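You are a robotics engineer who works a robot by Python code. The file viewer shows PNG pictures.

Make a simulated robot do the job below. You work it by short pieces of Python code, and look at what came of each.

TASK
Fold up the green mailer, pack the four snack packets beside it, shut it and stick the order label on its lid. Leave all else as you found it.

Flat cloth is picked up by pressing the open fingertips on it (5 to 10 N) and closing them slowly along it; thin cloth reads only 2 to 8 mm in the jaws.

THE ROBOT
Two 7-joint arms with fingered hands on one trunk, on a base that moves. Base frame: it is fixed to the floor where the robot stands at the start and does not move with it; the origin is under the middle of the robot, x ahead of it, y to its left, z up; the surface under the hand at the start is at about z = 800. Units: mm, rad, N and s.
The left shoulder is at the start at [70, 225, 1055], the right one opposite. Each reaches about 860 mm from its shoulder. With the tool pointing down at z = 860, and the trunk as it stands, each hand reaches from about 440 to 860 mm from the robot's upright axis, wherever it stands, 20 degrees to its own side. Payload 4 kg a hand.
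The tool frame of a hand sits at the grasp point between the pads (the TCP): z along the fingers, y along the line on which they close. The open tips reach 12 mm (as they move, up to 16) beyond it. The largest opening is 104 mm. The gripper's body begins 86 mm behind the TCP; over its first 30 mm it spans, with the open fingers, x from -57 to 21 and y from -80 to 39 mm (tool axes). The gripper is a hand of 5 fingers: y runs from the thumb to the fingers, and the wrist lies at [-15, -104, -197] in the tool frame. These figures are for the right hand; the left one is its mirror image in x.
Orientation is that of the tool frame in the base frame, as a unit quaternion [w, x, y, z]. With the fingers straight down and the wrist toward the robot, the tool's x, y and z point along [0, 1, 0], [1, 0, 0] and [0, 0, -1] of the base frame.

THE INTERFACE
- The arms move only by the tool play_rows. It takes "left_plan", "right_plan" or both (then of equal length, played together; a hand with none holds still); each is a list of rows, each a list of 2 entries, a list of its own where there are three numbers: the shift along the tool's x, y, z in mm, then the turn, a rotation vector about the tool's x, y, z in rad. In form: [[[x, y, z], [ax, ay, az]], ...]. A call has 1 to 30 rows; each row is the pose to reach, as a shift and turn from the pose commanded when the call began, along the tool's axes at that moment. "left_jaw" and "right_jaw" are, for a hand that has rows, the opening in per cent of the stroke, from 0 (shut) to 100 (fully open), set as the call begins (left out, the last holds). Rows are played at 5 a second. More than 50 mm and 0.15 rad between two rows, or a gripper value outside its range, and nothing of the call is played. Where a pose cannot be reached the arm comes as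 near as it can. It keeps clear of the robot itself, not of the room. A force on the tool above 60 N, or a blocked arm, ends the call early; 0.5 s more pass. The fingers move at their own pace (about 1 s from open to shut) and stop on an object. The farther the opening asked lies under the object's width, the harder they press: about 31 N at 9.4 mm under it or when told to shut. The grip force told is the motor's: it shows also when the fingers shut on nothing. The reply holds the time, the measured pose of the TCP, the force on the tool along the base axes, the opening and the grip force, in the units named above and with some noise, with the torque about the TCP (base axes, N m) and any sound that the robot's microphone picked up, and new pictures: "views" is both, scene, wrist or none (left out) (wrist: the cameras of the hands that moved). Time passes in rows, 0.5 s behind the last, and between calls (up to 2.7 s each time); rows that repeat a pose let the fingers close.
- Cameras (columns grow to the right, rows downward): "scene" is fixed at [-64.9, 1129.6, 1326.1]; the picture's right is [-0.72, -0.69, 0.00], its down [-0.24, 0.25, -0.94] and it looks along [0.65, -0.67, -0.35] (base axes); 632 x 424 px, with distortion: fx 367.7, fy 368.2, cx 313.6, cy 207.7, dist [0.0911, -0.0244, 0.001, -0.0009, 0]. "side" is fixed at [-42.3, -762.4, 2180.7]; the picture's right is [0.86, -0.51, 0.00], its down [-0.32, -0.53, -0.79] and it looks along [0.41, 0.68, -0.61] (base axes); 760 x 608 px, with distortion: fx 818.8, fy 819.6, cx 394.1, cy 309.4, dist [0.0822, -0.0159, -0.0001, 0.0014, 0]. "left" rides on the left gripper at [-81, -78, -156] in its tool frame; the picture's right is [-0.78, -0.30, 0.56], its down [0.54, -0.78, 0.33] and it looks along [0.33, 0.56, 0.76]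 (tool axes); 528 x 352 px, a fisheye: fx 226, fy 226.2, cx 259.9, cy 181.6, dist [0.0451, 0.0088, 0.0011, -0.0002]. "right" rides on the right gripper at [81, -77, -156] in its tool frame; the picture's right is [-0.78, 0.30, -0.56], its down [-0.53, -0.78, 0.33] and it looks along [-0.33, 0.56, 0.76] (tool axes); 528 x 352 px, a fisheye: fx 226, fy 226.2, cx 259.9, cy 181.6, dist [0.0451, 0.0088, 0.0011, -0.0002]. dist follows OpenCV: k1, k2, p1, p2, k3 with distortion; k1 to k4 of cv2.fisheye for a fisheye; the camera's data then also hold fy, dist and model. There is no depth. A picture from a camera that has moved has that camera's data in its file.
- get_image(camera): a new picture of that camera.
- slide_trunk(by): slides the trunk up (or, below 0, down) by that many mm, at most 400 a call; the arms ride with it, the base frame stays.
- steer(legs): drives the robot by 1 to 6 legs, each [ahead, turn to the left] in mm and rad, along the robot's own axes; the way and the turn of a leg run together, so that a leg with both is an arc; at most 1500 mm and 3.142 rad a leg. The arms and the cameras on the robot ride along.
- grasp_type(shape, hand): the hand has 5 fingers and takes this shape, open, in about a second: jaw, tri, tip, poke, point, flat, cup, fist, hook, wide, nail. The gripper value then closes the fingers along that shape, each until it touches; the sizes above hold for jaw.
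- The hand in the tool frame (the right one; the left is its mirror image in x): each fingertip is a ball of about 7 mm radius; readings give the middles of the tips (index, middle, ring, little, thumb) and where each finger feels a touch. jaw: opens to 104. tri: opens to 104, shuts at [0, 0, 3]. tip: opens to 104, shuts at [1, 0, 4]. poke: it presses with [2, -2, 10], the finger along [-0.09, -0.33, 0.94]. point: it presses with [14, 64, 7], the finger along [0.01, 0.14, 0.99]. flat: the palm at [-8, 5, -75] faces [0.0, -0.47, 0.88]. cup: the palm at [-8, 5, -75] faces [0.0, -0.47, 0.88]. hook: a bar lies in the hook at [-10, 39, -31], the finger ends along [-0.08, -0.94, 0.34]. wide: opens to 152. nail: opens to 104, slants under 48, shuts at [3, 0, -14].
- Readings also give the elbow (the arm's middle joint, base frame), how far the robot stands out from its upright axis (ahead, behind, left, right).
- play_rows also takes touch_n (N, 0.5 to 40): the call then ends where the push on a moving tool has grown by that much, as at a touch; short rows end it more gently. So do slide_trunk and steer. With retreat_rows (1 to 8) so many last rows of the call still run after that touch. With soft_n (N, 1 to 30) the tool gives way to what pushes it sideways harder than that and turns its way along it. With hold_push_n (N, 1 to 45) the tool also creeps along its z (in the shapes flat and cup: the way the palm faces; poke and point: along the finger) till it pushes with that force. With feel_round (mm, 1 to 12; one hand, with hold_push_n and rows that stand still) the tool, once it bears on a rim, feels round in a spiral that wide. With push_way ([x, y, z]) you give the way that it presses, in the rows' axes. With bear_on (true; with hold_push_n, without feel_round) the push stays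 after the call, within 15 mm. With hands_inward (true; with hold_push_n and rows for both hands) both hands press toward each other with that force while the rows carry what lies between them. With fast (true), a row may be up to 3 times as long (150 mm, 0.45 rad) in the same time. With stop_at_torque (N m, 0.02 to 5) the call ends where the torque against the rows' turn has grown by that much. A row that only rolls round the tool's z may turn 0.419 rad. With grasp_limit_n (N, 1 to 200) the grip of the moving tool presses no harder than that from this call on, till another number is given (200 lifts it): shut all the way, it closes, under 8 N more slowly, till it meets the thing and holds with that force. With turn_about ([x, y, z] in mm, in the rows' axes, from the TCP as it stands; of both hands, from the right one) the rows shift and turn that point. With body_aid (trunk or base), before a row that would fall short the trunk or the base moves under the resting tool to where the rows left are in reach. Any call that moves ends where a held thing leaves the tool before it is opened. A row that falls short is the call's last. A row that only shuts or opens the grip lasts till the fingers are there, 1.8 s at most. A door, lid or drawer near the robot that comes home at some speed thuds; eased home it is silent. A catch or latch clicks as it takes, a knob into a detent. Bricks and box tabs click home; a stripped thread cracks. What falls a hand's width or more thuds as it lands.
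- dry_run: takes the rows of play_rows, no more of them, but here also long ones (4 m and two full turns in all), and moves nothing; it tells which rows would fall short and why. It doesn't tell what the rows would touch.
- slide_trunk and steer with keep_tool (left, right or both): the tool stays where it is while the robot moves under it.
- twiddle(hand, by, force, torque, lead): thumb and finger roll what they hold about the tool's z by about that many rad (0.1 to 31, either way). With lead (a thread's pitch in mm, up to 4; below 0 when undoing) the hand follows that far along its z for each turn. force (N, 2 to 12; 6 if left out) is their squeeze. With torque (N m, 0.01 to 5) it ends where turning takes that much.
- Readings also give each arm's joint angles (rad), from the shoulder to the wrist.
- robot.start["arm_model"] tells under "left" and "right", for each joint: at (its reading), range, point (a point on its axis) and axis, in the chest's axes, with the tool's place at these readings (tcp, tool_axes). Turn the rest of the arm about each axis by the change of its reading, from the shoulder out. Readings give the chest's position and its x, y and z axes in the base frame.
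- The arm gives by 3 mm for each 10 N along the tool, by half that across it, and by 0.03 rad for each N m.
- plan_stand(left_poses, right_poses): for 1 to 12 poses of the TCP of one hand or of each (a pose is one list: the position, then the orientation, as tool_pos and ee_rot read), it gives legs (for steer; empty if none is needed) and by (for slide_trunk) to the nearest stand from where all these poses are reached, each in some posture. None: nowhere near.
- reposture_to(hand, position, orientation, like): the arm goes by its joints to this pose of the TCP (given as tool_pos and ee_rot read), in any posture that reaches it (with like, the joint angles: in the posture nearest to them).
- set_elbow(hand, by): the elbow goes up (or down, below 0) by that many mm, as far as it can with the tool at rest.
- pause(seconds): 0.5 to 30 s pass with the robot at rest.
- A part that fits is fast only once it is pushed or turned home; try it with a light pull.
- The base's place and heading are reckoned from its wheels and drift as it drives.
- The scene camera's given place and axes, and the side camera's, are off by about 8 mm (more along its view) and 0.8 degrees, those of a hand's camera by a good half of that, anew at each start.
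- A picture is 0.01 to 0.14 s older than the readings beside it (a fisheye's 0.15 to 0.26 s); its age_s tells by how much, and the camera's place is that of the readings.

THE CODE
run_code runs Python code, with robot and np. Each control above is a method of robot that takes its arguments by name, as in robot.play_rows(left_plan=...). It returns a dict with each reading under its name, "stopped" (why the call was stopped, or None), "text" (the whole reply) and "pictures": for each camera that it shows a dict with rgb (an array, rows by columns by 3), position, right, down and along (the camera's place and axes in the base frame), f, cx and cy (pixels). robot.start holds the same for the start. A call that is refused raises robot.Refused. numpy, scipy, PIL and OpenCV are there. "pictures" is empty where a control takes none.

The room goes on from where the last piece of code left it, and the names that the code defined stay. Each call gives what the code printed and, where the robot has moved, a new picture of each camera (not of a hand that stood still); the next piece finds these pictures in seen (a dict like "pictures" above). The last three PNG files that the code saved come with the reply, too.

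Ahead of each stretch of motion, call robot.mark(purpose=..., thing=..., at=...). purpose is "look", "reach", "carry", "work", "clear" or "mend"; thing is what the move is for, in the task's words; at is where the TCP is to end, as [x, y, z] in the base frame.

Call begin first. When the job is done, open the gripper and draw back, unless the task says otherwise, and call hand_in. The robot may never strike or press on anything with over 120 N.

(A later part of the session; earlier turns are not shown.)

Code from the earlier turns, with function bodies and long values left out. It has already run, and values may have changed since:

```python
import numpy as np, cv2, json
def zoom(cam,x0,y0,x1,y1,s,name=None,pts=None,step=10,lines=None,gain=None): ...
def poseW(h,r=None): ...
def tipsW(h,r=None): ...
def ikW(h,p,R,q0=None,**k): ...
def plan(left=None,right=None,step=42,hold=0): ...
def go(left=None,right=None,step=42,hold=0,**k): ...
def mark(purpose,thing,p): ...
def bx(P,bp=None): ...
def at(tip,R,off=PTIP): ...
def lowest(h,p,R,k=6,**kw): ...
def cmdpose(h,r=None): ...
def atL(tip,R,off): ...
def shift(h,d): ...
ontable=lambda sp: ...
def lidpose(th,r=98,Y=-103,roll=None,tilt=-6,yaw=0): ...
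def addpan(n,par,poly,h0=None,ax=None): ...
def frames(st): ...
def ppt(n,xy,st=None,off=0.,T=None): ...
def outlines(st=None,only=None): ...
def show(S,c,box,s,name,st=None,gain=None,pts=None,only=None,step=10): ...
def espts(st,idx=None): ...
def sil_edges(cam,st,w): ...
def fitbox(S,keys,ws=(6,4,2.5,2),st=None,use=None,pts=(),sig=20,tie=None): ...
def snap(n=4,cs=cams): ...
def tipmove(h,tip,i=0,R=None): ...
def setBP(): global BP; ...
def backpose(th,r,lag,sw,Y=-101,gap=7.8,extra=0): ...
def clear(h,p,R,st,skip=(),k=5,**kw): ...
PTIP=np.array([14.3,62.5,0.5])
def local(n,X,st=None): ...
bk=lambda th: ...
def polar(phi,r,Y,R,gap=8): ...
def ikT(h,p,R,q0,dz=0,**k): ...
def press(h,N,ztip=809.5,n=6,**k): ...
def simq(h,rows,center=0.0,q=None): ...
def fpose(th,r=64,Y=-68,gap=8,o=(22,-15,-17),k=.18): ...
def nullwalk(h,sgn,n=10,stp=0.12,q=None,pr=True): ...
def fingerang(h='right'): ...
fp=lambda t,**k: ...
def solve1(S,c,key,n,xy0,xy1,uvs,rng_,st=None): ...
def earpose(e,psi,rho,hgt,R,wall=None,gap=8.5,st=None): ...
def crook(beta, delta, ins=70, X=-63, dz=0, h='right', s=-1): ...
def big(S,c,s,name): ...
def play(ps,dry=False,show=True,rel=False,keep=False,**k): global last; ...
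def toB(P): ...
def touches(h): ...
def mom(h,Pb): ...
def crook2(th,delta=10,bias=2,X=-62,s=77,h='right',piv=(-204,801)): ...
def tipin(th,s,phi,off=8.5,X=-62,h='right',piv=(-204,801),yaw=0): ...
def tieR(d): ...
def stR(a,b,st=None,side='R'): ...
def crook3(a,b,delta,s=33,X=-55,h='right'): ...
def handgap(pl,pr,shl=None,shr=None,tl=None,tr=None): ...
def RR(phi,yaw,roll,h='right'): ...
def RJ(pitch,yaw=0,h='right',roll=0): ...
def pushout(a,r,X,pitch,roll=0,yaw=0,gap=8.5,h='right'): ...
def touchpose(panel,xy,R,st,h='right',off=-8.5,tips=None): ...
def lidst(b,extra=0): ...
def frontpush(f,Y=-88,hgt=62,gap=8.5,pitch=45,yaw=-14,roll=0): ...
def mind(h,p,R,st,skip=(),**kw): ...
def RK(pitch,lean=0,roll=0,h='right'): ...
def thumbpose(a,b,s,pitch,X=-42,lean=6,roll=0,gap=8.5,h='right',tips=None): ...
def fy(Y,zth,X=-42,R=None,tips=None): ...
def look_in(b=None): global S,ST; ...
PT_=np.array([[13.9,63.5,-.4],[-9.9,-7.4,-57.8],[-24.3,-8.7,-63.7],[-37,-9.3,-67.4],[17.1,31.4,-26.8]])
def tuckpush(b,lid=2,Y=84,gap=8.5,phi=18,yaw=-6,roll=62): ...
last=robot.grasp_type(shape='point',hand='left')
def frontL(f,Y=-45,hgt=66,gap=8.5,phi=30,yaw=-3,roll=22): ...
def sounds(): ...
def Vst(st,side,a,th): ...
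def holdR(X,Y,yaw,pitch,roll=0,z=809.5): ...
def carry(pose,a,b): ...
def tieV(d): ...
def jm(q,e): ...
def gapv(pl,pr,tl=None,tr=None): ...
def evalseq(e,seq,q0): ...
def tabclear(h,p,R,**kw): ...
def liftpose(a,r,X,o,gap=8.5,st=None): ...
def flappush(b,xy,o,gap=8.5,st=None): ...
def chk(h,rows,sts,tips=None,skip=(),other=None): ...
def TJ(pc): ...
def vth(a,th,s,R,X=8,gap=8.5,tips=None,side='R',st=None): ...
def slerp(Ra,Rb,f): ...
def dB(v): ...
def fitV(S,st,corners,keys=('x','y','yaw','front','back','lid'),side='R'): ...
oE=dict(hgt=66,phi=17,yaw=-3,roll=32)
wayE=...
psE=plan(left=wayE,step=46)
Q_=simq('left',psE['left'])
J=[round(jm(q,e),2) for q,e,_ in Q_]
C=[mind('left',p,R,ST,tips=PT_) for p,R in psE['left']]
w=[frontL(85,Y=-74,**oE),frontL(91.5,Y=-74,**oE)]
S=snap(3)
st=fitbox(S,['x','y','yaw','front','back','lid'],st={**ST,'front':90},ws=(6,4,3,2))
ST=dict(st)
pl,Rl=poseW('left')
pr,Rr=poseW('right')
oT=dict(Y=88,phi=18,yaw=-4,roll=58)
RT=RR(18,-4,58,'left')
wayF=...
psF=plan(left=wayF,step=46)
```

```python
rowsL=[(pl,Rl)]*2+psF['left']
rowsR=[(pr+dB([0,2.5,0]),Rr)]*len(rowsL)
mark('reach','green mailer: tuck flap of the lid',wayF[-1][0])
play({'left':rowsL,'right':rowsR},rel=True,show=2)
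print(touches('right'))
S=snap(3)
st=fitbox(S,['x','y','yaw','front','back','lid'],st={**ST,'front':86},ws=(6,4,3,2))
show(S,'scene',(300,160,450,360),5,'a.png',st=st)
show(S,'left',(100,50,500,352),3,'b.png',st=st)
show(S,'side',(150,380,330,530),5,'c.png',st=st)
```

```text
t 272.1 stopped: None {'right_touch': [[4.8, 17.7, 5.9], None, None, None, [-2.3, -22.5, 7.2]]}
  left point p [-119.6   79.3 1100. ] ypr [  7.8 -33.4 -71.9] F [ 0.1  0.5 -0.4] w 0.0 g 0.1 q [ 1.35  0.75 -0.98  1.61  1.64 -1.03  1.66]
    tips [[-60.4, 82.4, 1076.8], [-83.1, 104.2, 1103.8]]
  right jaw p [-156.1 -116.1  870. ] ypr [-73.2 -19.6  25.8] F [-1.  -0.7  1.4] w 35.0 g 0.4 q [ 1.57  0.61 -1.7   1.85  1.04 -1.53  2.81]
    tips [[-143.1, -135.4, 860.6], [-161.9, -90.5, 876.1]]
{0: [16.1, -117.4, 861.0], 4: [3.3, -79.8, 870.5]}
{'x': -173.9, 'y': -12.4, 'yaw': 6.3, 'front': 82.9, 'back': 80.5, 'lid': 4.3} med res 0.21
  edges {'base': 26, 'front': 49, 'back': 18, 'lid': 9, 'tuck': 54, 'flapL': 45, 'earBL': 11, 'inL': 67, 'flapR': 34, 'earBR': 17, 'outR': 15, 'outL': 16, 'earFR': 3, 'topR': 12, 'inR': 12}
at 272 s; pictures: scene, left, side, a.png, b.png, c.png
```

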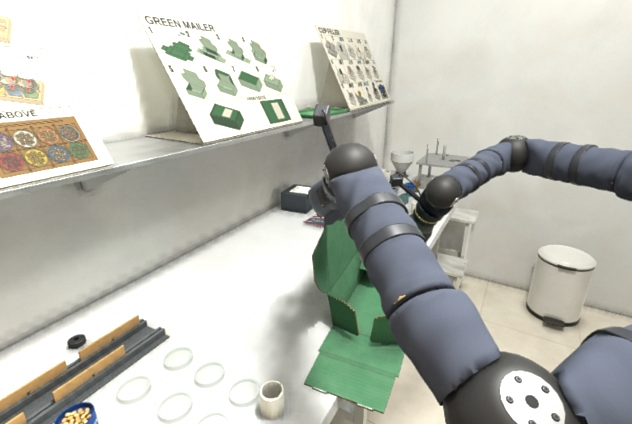

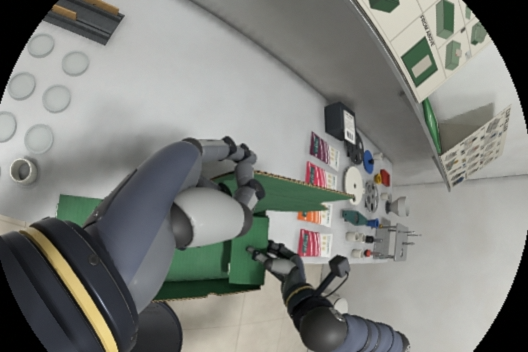

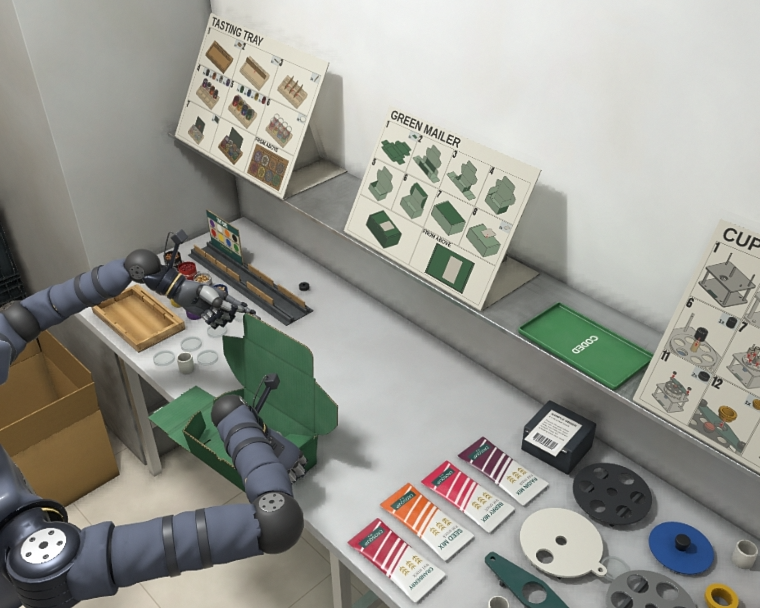

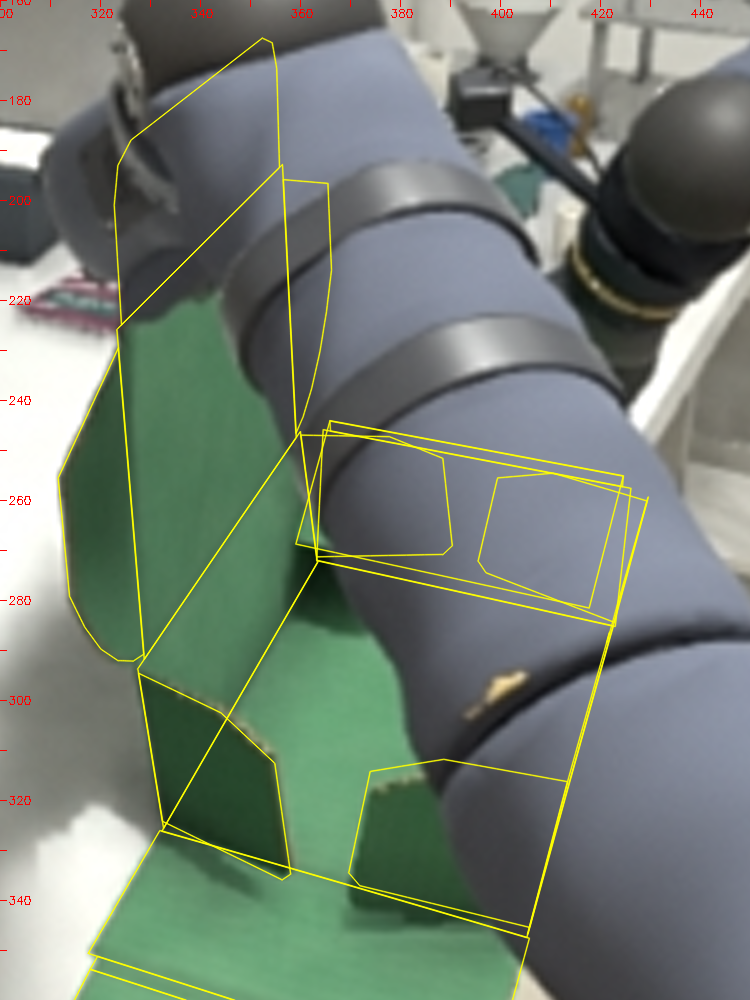

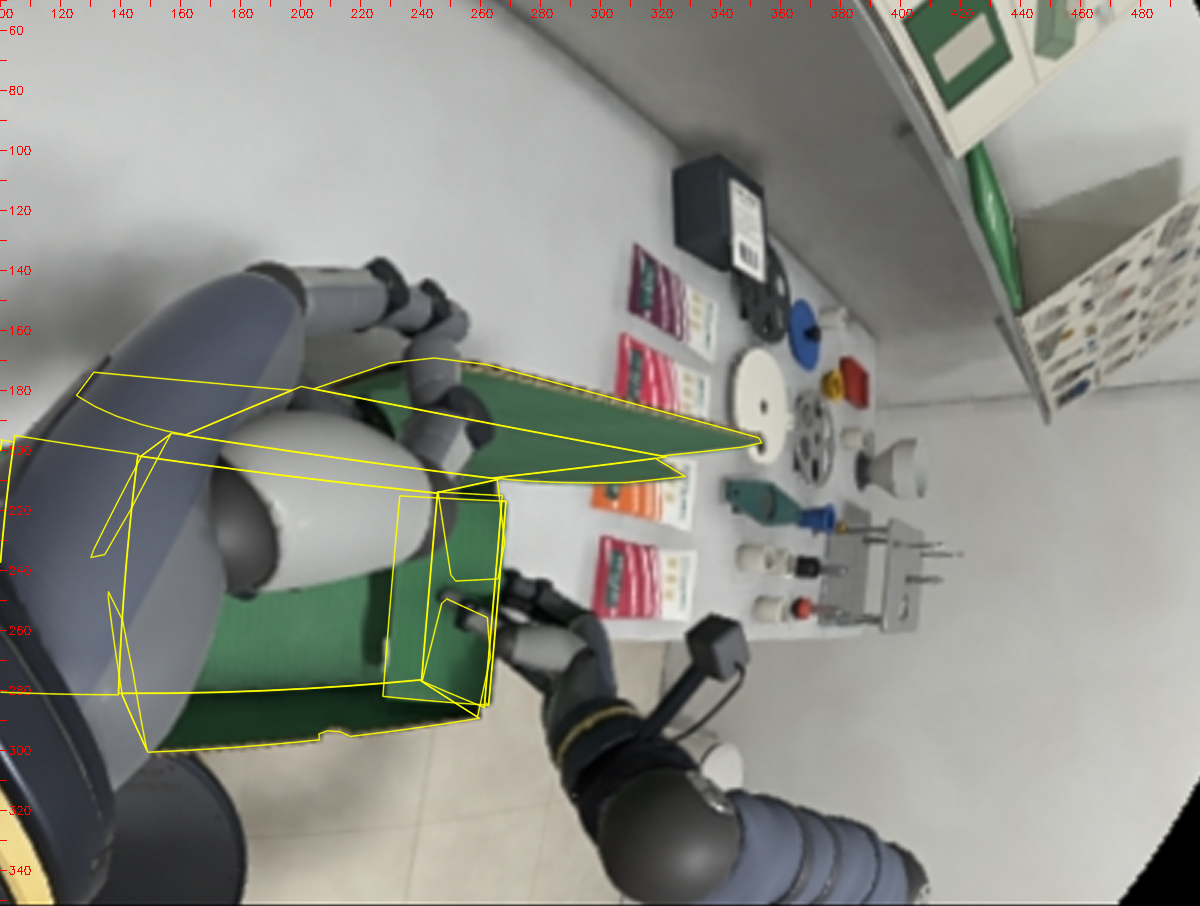

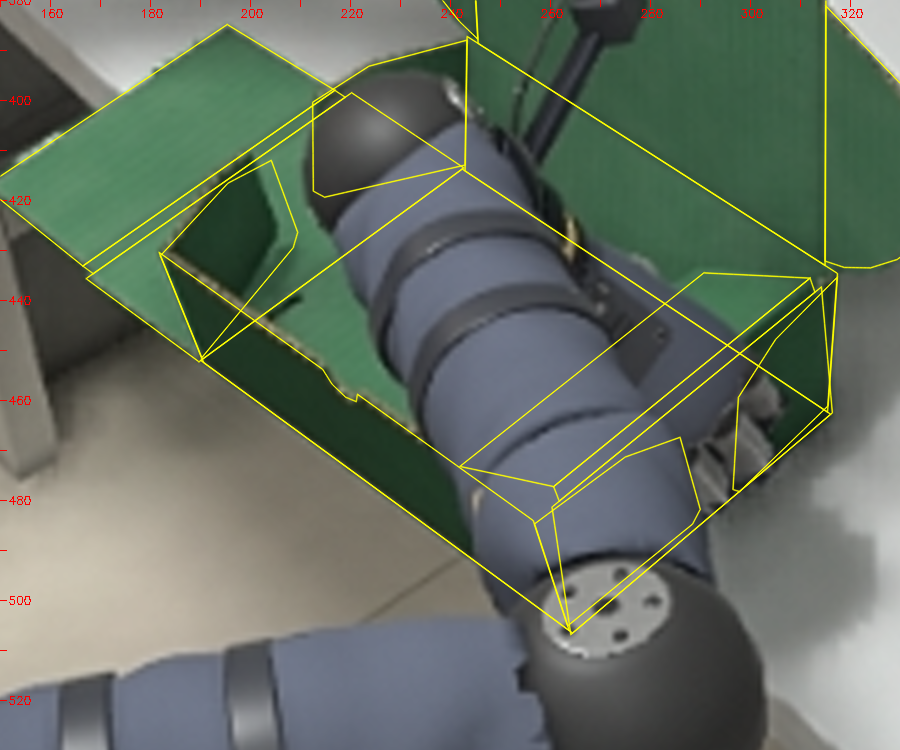

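```python
ST=dict(st);setBP()
w=[tuckpush(b,lid=l,**oT)[0] for b,l in ((83,4),(90,4.5))]
mark('work','green mailer: hold back wall upright',w[-1][0])
go(left=w,step=14,rel=True,show=2)
print(touches('left'),touches('right'))
S=snap(4)
st=fitbox(S,['x','y','yaw','front','back','lid','tuck'],st={**ST,'back':89},ws=(8,5,3,2))
show(S,'left',(120,150,330,330),6,'b.png',st=st)
show(S,'side',(150,300,350,530),4,'c.png',st=st)
pr,Rr=poseW('right')
for dz in (0,-13,-26):
    print(dz,clear('right',pr+[0,0,dz],Rr,Vst(st,'R',90,119-dz*.85),k=7))
```

```text
t 273.6 stopped: None {'right_touch': [[6.0, 18.0, 6.5], None, None, None, [-2.2, -22.0, 7.1]]}
  left point p [-171.8   82.4 1105.6] ypr [  8.6 -32.7 -71.6] F [-0.5  0.4  0. ] w 0.0 g 0.0 q [ 1.33  0.87 -0.96  1.84  1.6  -1.02  1.82]
    tips [[-112.4, 86.3, 1083.0], [-135.6, 107.6, 1110.0]]
  right jaw p [-156.2 -116.   870. ] ypr [-73.2 -19.6  25.8] F [ 1.  -0.1  1.4] w 35.1 g 0.2 q [ 1.57  0.61 -1.7   1.85  1.04 -1.53  2.81]
    tips [[-143.2, -135.3, 860.6], [-162.0, -90.4, 876.1]]
{} {0: [17.3, -119.0, 860.9], 4: [3.2, -81.9, 870.5]}
{'x': -174.0, 'y': -12.9, 'yaw': 6.3, 'front': 80.6, 'back': 87.6, 'lid': 6.3, 'tuck': 0.0} med res 0.21
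  edges {'base': 35, 'front': 49, 'back': 18, 'lid': 6, 'tuck': 38, 'flapL': 43, 'earBL': 10, 'inL': 68, 'flapR': 28, 'earBR': 17, 'outR': 25, 'earFL': 6, 'outL': 18, 'topR': 20, 'inR': 17, 'earFR': 2}
0 tip2/earFR -8 tip0/earBR -6 tip3/earFR -4 tip0/outR -3 tip2/outR -3 tip1/outR -2 tip3/outR -1
-13 tip2/earFR -8 tip0/earBR -6 tip3/earFR -4 tip0/outR -3 tip2/outR -3 tip1/outR -2 thtip/inR -2
-26 tip2/earFR -8 tip0/earBR -6 tip3/earFR -4 tip0/outR -3 tip2/outR -3 tip1/outR -2 thtip/inR -1
at 274 s; pictures: scene, left, side, b.png, c.png
```

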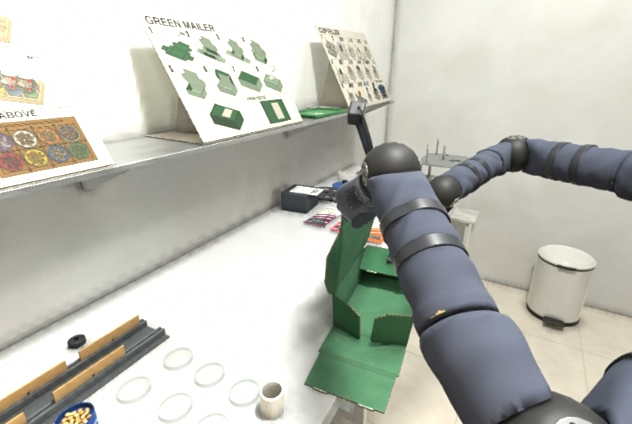

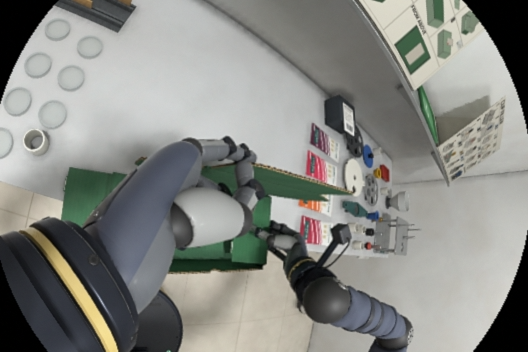

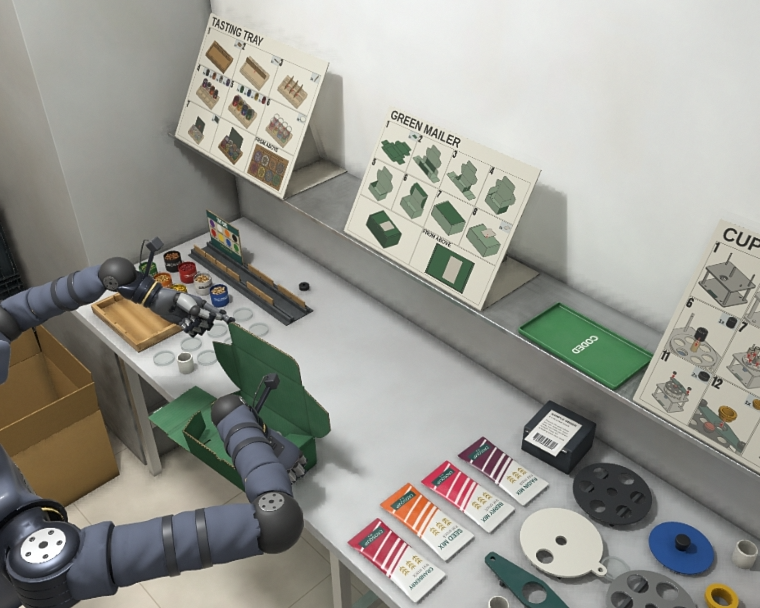

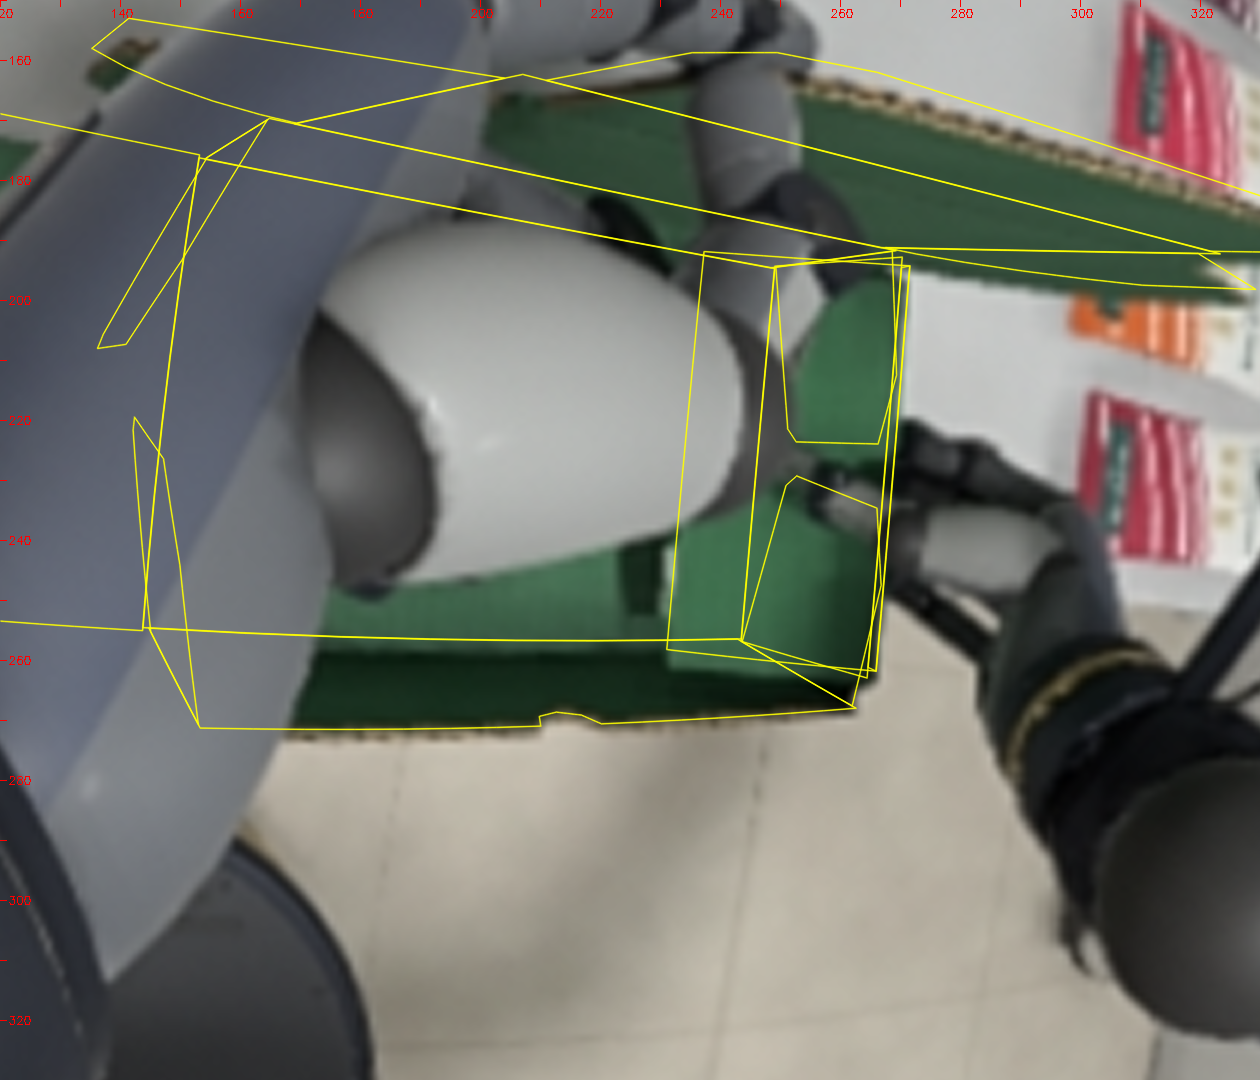

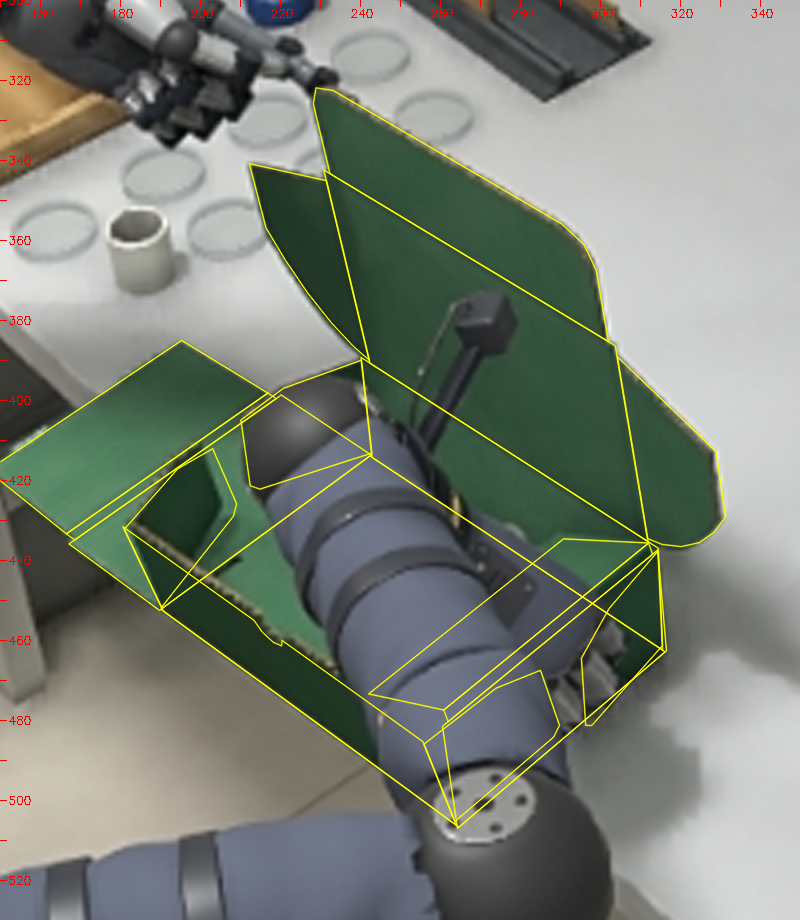

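```python
st['front']=83;ST=dict(st);setBP()
pl,Rl=poseW('left');pr,Rr=poseW('right')
mark('work','green mailer: fold right inner wall down',pr+[0,0,-26])
rowsR=[(pr+[0,0,-z],Rr) for z in (2,6,11,16,21,26)]
rowsL=[(pl+dB([-7,0,0]),Rl)]*len(rowsR)
play({'left':rowsL,'right':rowsR},rel=True,show=2,touch_n=5.5)
print(touches('right'),toB(tipsW('right')).round(0),mom('right',[0,-120,884]));sounds()
S=snap(3)
show(S,'scene',(340,220,450,320),8,'a.png',st=ST)
show(S,'left',(150,170,330,330),6,'b.png',st=ST)
show(S,'right',(100,100,400,352),3,'c.png',st=ST)
```

```text
t 275.3 stopped: None {'right_touch': [[5.7, 18.5, 5.9], None, None, None, [-1.1, -21.2, 4.9]]}
  left point p [-180.3   82.2 1104.3] ypr [  8.7 -32.8 -71.6] F [-0.1  0.8  0.8] w 0.0 g 0.1 q [ 1.32  0.88 -0.96  1.87  1.6  -1.02  1.84]
    tips [[-120.9, 86.3, 1081.7], [-144.1, 107.6, 1108.6]]
  right jaw p [-155.6 -116.8  846.4] ypr [-73.3 -19.7  26.1] F [-0.3  0.3  1.7] w 35.3 g 0.6 q [ 1.52  0.6  -1.72  1.84  0.99 -1.5   2.82]
    tips [[-142.7, -136.2, 837.0], [-160.8, -90.9, 853.7]]
{0: [17.3, -120.1, 837.5], 4: [4.1, -83.8, 849.0]} [[  18. -126.  837.]
 [   2. -127.  831.]
 [ -15. -126.  827.]
 [ -32. -130.  832.]
 [   5.  -79.  854.]] [ 0.06 -0.04  0.04]
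SOUND: []
at 275 s; pictures: scene, right, left, side, a.png, b.png, c.png
```

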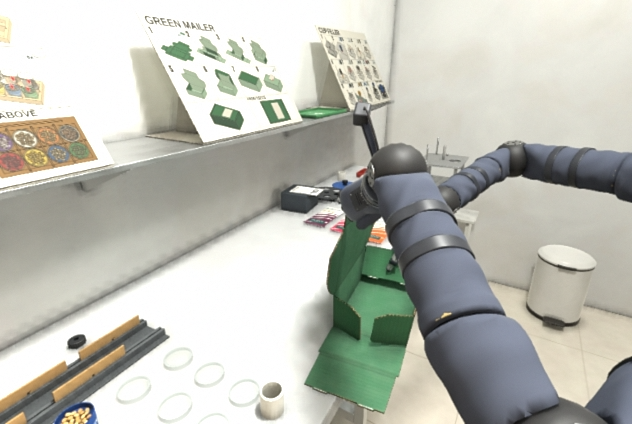

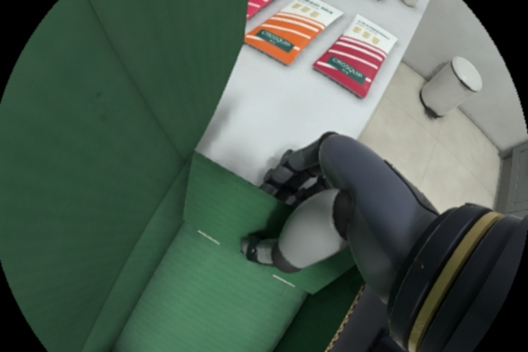

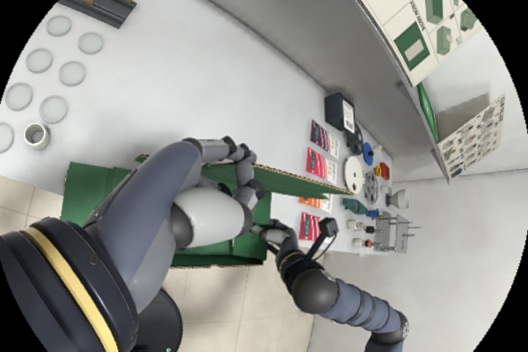

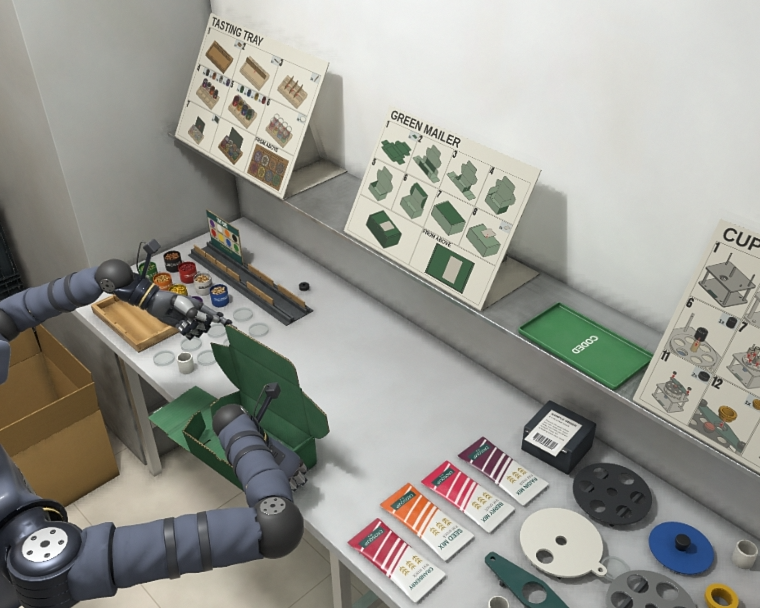

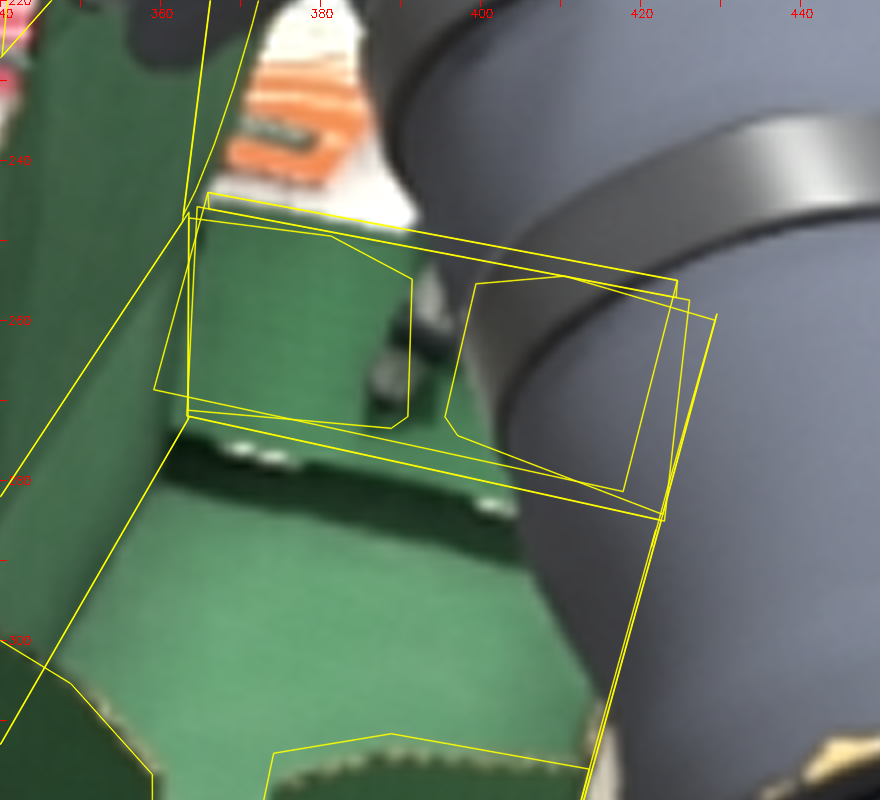

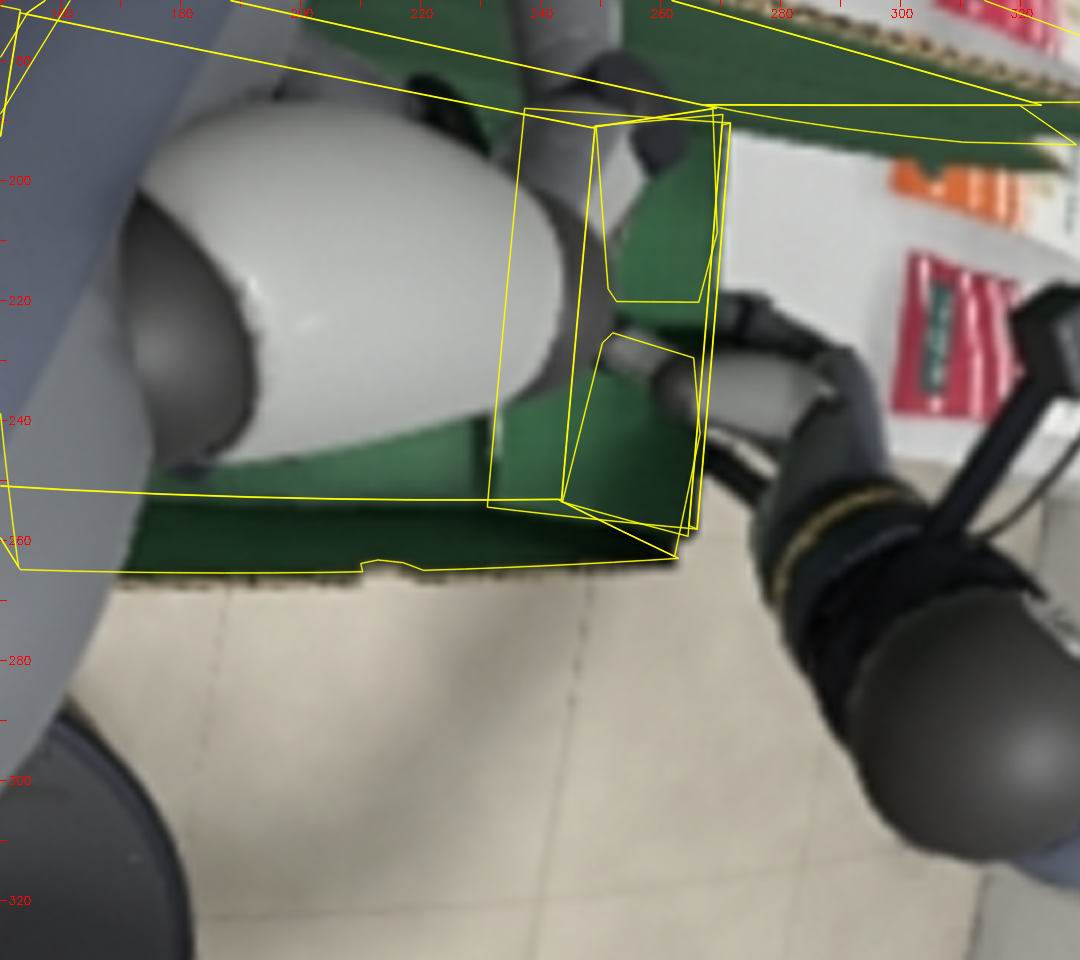

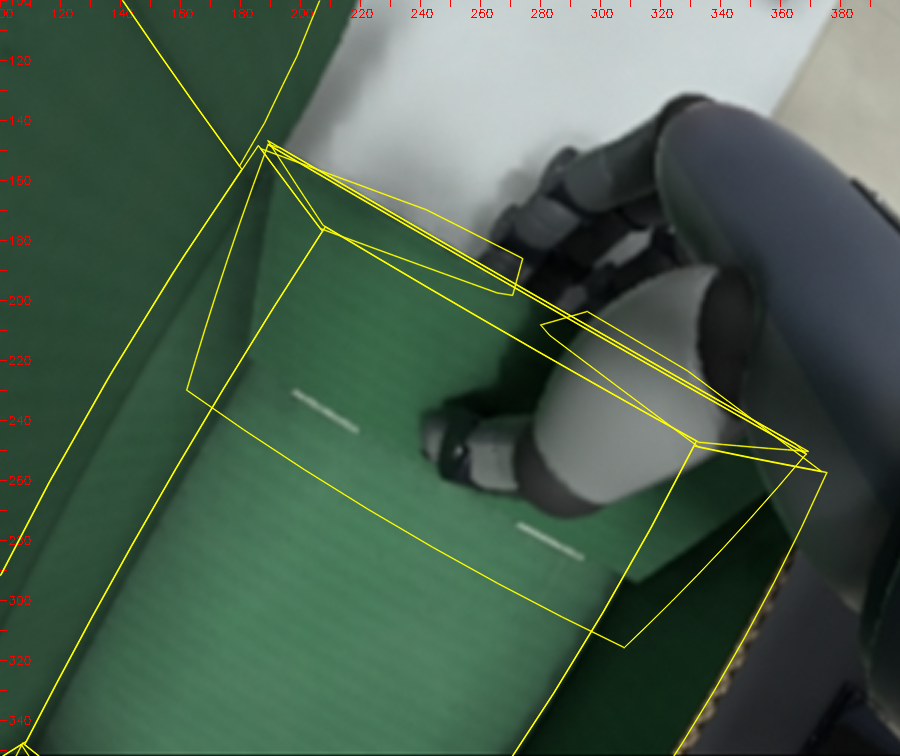

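```python
pr,Rr=poseW('right');qR_=np.array(last['right_joint angles'])
T9=TJ(9)
for topa in (45,90):
  sc={**ST,'outR':90,'topR':topa,'inR':180-topa,'earFR':90,'earBR':90,'front':88,'back':90}
  for pi,le,ro in ((67,23,3),(75,23,3),(75,30,3),(82,30,3),(82,36,3)):
    R=RK(pi,le,ro);p,_=at(bx([14,-127,836]),R,T9[0]);q,e,_,_=ikW('right',p,R,qR_)
    print(topa,pi,le,toB(p+T9[[0,2,4]]@R.T).round(0).tolist(),round(jm(q,e),2),q[-2:],clear('right',p,R,sc,tips=T9,k=7,skip=('tip1','tip2','tip3','tip0')))
```

```text
45 67 23 [[14.0, -127.0, 836.0], [-18.0, -131.0, 826.0], [3.0, -105.0, 843.0]] 0.34 [-1.61  2.66] th/inR -10 th/topR -10 thtip/inR -4 th/outR -3 th/earFR -0 thtip/earFR -0 thtip/outR 2
45 75 23 [[14.0, -127.0, 836.0], [-18.0, -131.0, 826.0], [4.0, -104.0, 840.0]] 0.26 [-1.72  2.74] th/inR -4 th/topR -4 thtip/inR 1 th/outR 2 th/earFR 4 thtip/earFR 4 thtip/outR 6
45 75 30 [[14.0, -127.0, 836.0], [-16.0, -131.0, 822.0], [4.0, -104.0, 839.0]] 0.22 [-1.78  2.72] th/inR -4 th/topR -3 thtip/inR 1 th/outR 1 th/earFR 2 thtip/earFR 4 thtip/outR 6
45 82 30 [[14.0, -127.0, 836.0], [-17.0, -130.0, 823.0], [5.0, -103.0, 836.0]] 0.13 [-1.87  2.79] th/inR 3 th/topR 3 thtip/inR 4 thtip/earBR 7 th/earFR 8 thtip/earFR 8 f1/outR 8
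45 82 36 [[14.0, -127.0, 836.0], [-15.0, -130.0, 819.0], [5.0, -103.0, 835.0]] 0.07 [-1.93  2.68] th/topR 2 th/inR 2 palm/outR 3 palm/topR 4 palm/inR 4 thtip/inR 4 palm/front 5
90 67 23 [[14.0, -127.0, 836.0], [-18.0, -131.0, 826.0], [3.0, -105.0, 843.0]] 0.34 [-1.61  2.66] th/inR -9 thtip/inR -6 th/topR -5 th/outR -3 th/earFR -0 thtip/earFR -0 thtip/outR 2
90 75 23 [[14.0, -127.0, 836.0], [-18.0, -131.0, 826.0], [4.0, -104.0, 840.0]] 0.26 [-1.72  2.74] th/topR -4 th/inR -4 thtip/inR -1 th/outR 2 th/earFR 4 thtip/earFR 4 thtip/outR 6
90 75 30 [[14.0, -127.0, 836.0], [-16.0, -131.0, 822.0], [4.0, -104.0, 839.0]] 0.22 [-1.78  2.72] th/inR -6 th/topR -6 thtip/inR -1 th/outR 1 th/earFR 2 thtip/earFR 4 thtip/outR 6
90 82 30 [[14.0, -127.0, 836.0], [-17.0, -130.0, 823.0], [5.0, -103.0, 836.0]] 0.13 [-1.87  2.79] th/inR 1 th/topR 1 thtip/inR 2 thtip/earBR 7 th/earFR 8 thtip/earFR 8 f1/outR 8
90 82 36 [[14.0, -127.0, 836.0], [-15.0, -130.0, 819.0], [5.0, -103.0, 835.0]] 0.07 [-1.93  2.68] th/inR 1 th/topR 1 thtip/inR 2 palm/outR 3 palm/topR 4 palm/front 5 th/earFR 6
at 275 s; pictures: none, as the robot has not moved
```

```python
Rq=RK(77,23,3);pq,_=at(bx([16,-126.5,840]),Rq,T9[0])
mark('work','green mailer: press right inner wall against the ears',pq)
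go(right=[(pq,Rq)],step=16,hold=1,rel=True,show=2,right_jaw=0,grasp_limit_n=7.5)
print(touches('right'),toB(tipsW('right')).round(0),mom('right',[0,-120,884]));sounds()
S=snap(3)
st=fitbox(S,['x','y','yaw','front','back','lid'],st=Vst(ST,'R',90,165),ws=(8,5,3,2))
show(S,'scene',(340,220,450,320),8,'a.png',st=st)
show(S,'left',(150,170,330,330),6,'b.png',st=st)
show(S,'right',(100,100,400,352),3,'c.png',st=st)
```

```text
t 276.6 stopped: None {'right_touch': [[6.0, 14.5, 5.2], [-10.8, 13.9, 5.1], None, None, [-0.3, -15.1, 2.4]]}
  left point p [-180.4   82.8 1104.1] ypr [  8.5 -32.9 -71.6] F [ 0.8 -0.2 -1.4] w 0.0 g 0.1 q [ 1.32  0.88 -0.96  1.87  1.6  -1.02  1.84]
    tips [[-121.0, 86.6, 1081.4], [-144.1, 108.0, 1108.4]]
  right jaw p [-155.5 -126.9  842.4] ypr [-75.5 -10.5  24. ] F [-0.8  1.   2.3] w 27.4 g 7.6 q [ 1.55  0.52 -1.78  1.8   0.97 -1.62  2.84]
    tips [[-143.8, -144.2, 837.7], [-159.7, -107.3, 844.3]]
{0: [15.3, -127.9, 837.5], 1: [-0.2, -128.3, 831.0], 4: [4.4, -100.0, 842.9]} [[  16. -134.  838.]
 [   0. -134.  832.]
 [ -16. -137.  828.]
 [ -35. -138.  833.]
 [   4.  -95.  844.]] [ 0.08 -0.01  0.03]
SOUND: []
{'x': -174.0, 'y': -22.6, 'yaw': 7.1, 'front': 81.6, 'back': 88.5, 'lid': 6.9} med res 0.24
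  edges {'base': 36, 'front': 50, 'back': 18, 'lid': 5, 'tuck': 38, 'flapL': 42, 'earBL': 12, 'outL': 22, 'inL': 66, 'flapR': 27, 'earBR': 17, 'outR': 27, 'earFL': 7, 'topR': 16, 'inR': 16, 'earFR': 2}
at 277 s; pictures: scene, right, side, a.png, b.png, c.png
```

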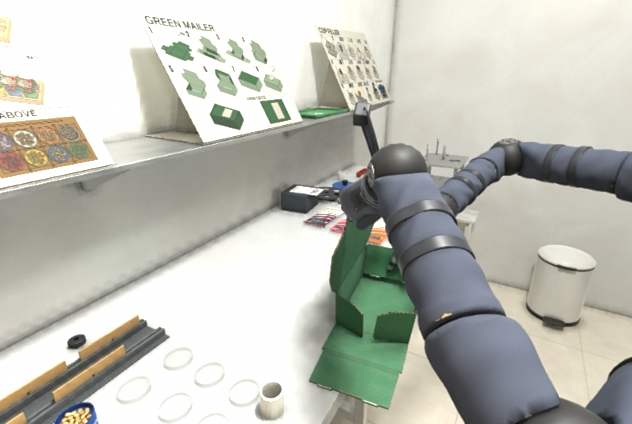

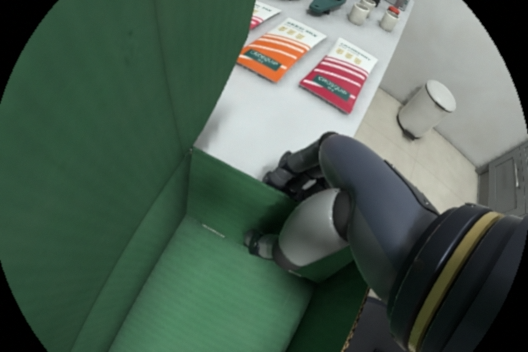

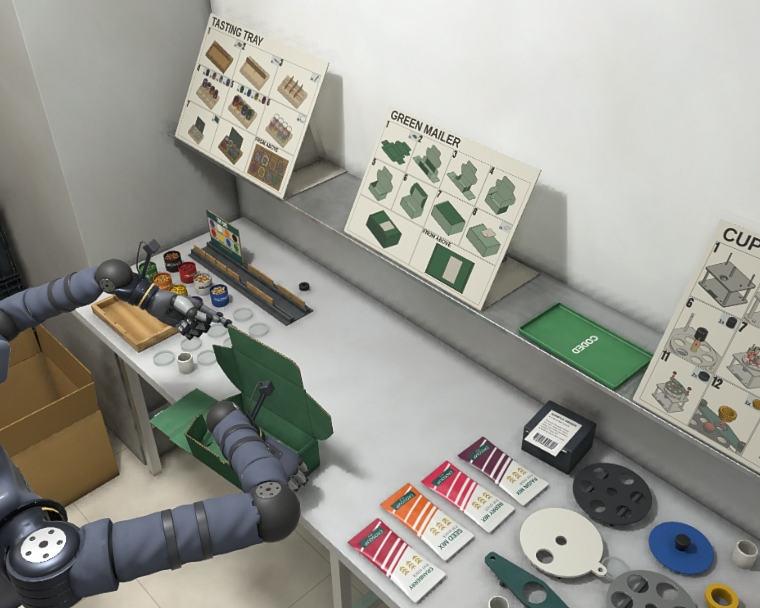

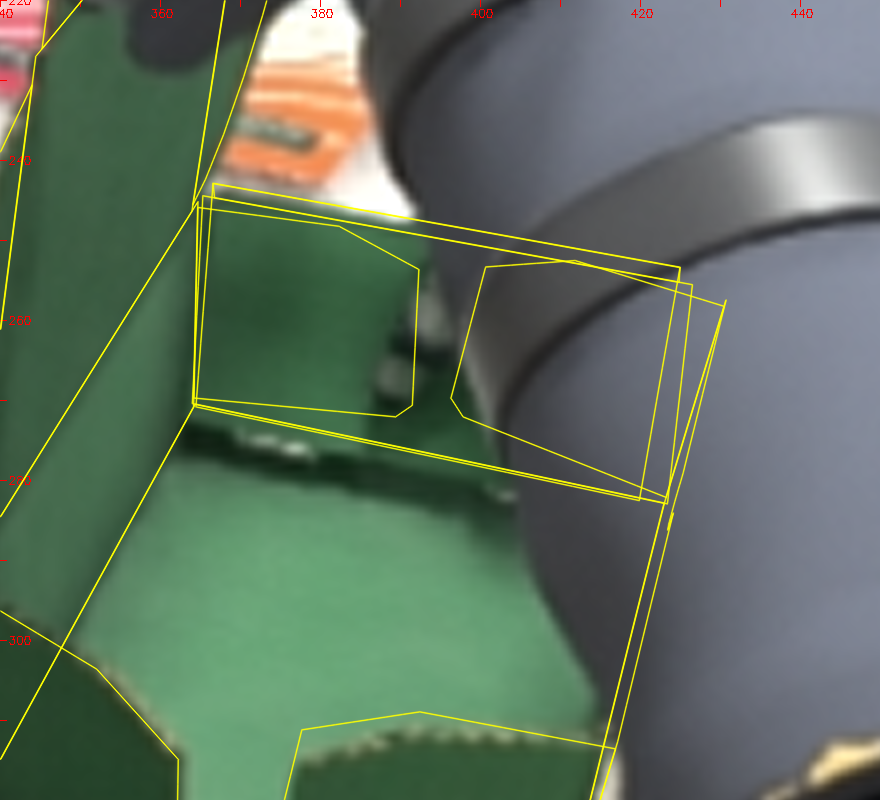

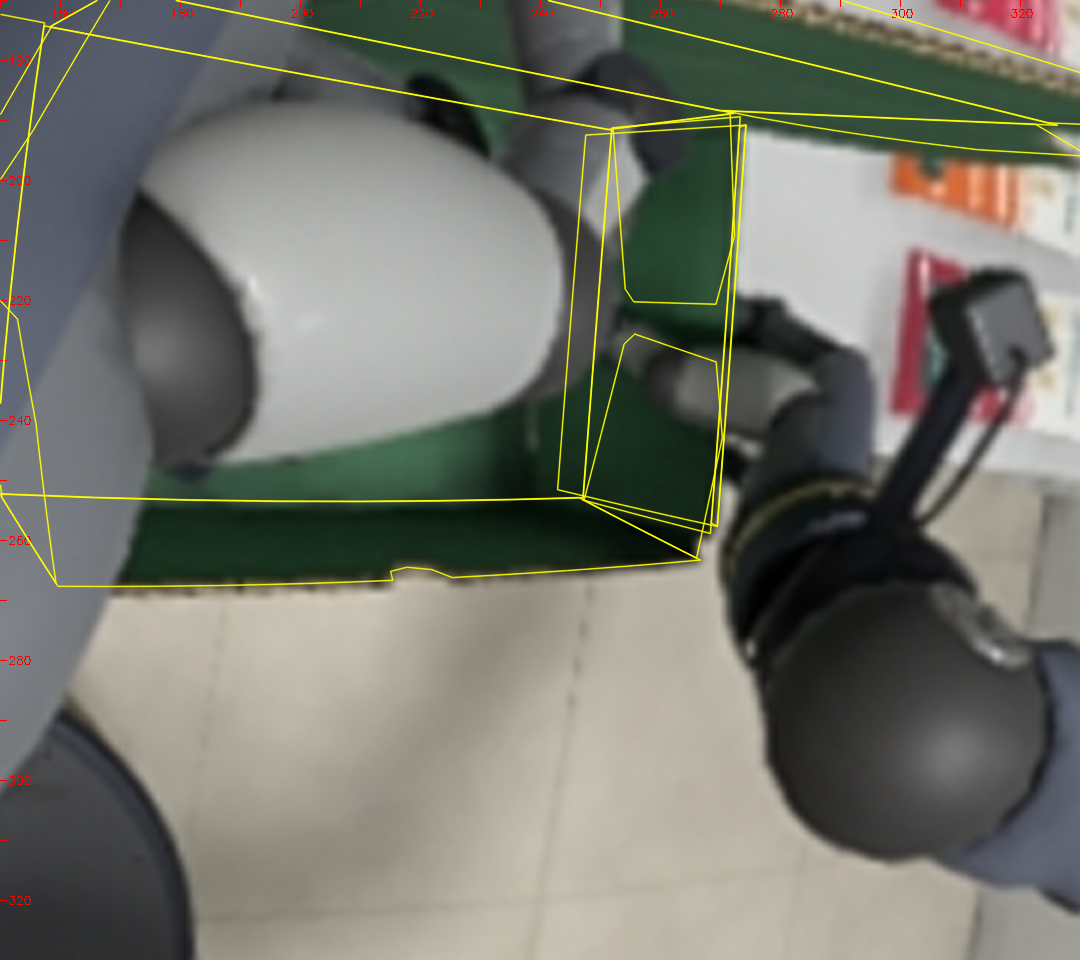

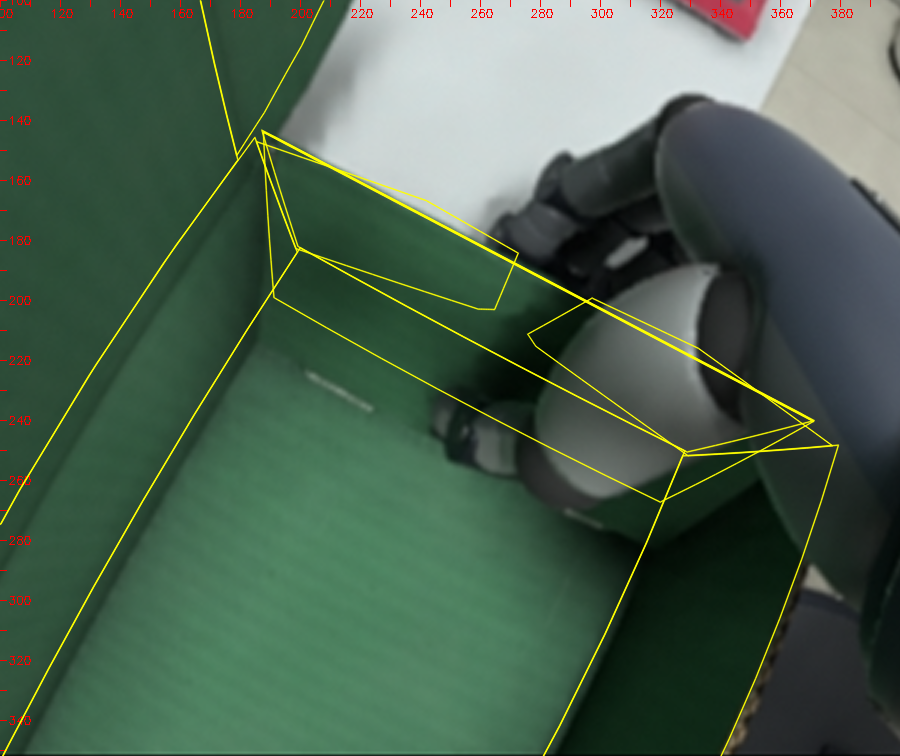

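```python
ST=dict(st);setBP()
pr,Rr=poseW('right')
mark('work','green mailer: press right inner wall against the ears',pr+[0,0,-3])
play({'right':[(pr+[0,0,-1.5],Rr)]+[(pr+[0,0,-3],Rr)]*3},rel=True,show=2,right_jaw=0,grasp_limit_n=200)
print(touches('right'),toB(tipsW('right')).round(0),mom('right',[0,-120,884]));sounds()
S=snap(3)
st=fitbox(S,['x','y','yaw','front','back','lid'],st={**ST,'outR':90,'topR':60,'inR':115},ws=(8,5,3,2))
show(S,'scene',(340,220,450,320),8,'a.png',st=st)
show(S,'left',(150,170,330,330),6,'b.png',st=st)
zoom(S['right'],130,110,400,330,4,'c.png',gain=.7)
```

```text
t 277.9 stopped: None {'left_mean force': [0.2, 0.07, -0.07], 'right_mean force': [0.42, -1.23, 2.15], 'right_touch': [[7.1, 9.6, 4.1], [-11.4, 9.6, 3.6], [-27.3, 8.9, -0.3], None, [-1.0, -7.9, 0.9]]}
  left point p [-180.3   82.3 1104.2] ypr [  8.5 -32.9 -71.6] F [ 0.3  0.3 -0.8] w 0.0 g 0.1 q [ 1.32  0.88 -0.96  1.87  1.6  -1.02  1.84]
    tips [[-120.9, 86.2, 1081.5], [-144.0, 107.5, 1108.5]]
  right jaw p [-155.3 -129.2  839.3] ypr [-75.6 -10.4  23.8] F [-0.2 -1.1  2. ] w 16.0 g 27.4 q [ 1.54  0.52 -1.79  1.8   0.96 -1.63  2.85]
    tips [[-145.1, -140.2, 837.0], [-159.0, -116.5, 839.0]]
{0: [14.7, -116.2, 836.7], 1: [-2.5, -117.1, 829.8], 2: [-18.6, -118.0, 827.1], 4: [3.8, -100.2, 839.5]} [[  14. -120.  837.]
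 [  -2. -122.  831.]
 [ -18. -123.  827.]
 [ -36. -125.  831.]
 [   3.  -95.  839.]] [-0.18 -0.02 -0.02]
SOUND: []
{'x': -179.8, 'y': -20.2, 'yaw': 9.6, 'front': 81.3, 'back': 88.3, 'lid': 6.5} med res 0.22
  edges {'base': 29, 'front': 48, 'back': 18, 'lid': 7, 'tuck': 35, 'flapL': 42, 'earBL': 12, 'outL': 25, 'inL': 67, 'flapR': 26, 'earBR': 27, 'outR': 31, 'earFL': 4, 'topR': 19, 'inR': 18, 'earFR': 1}
at 278 s; pictures: scene, right, side, a.png, b.png, c.png
```

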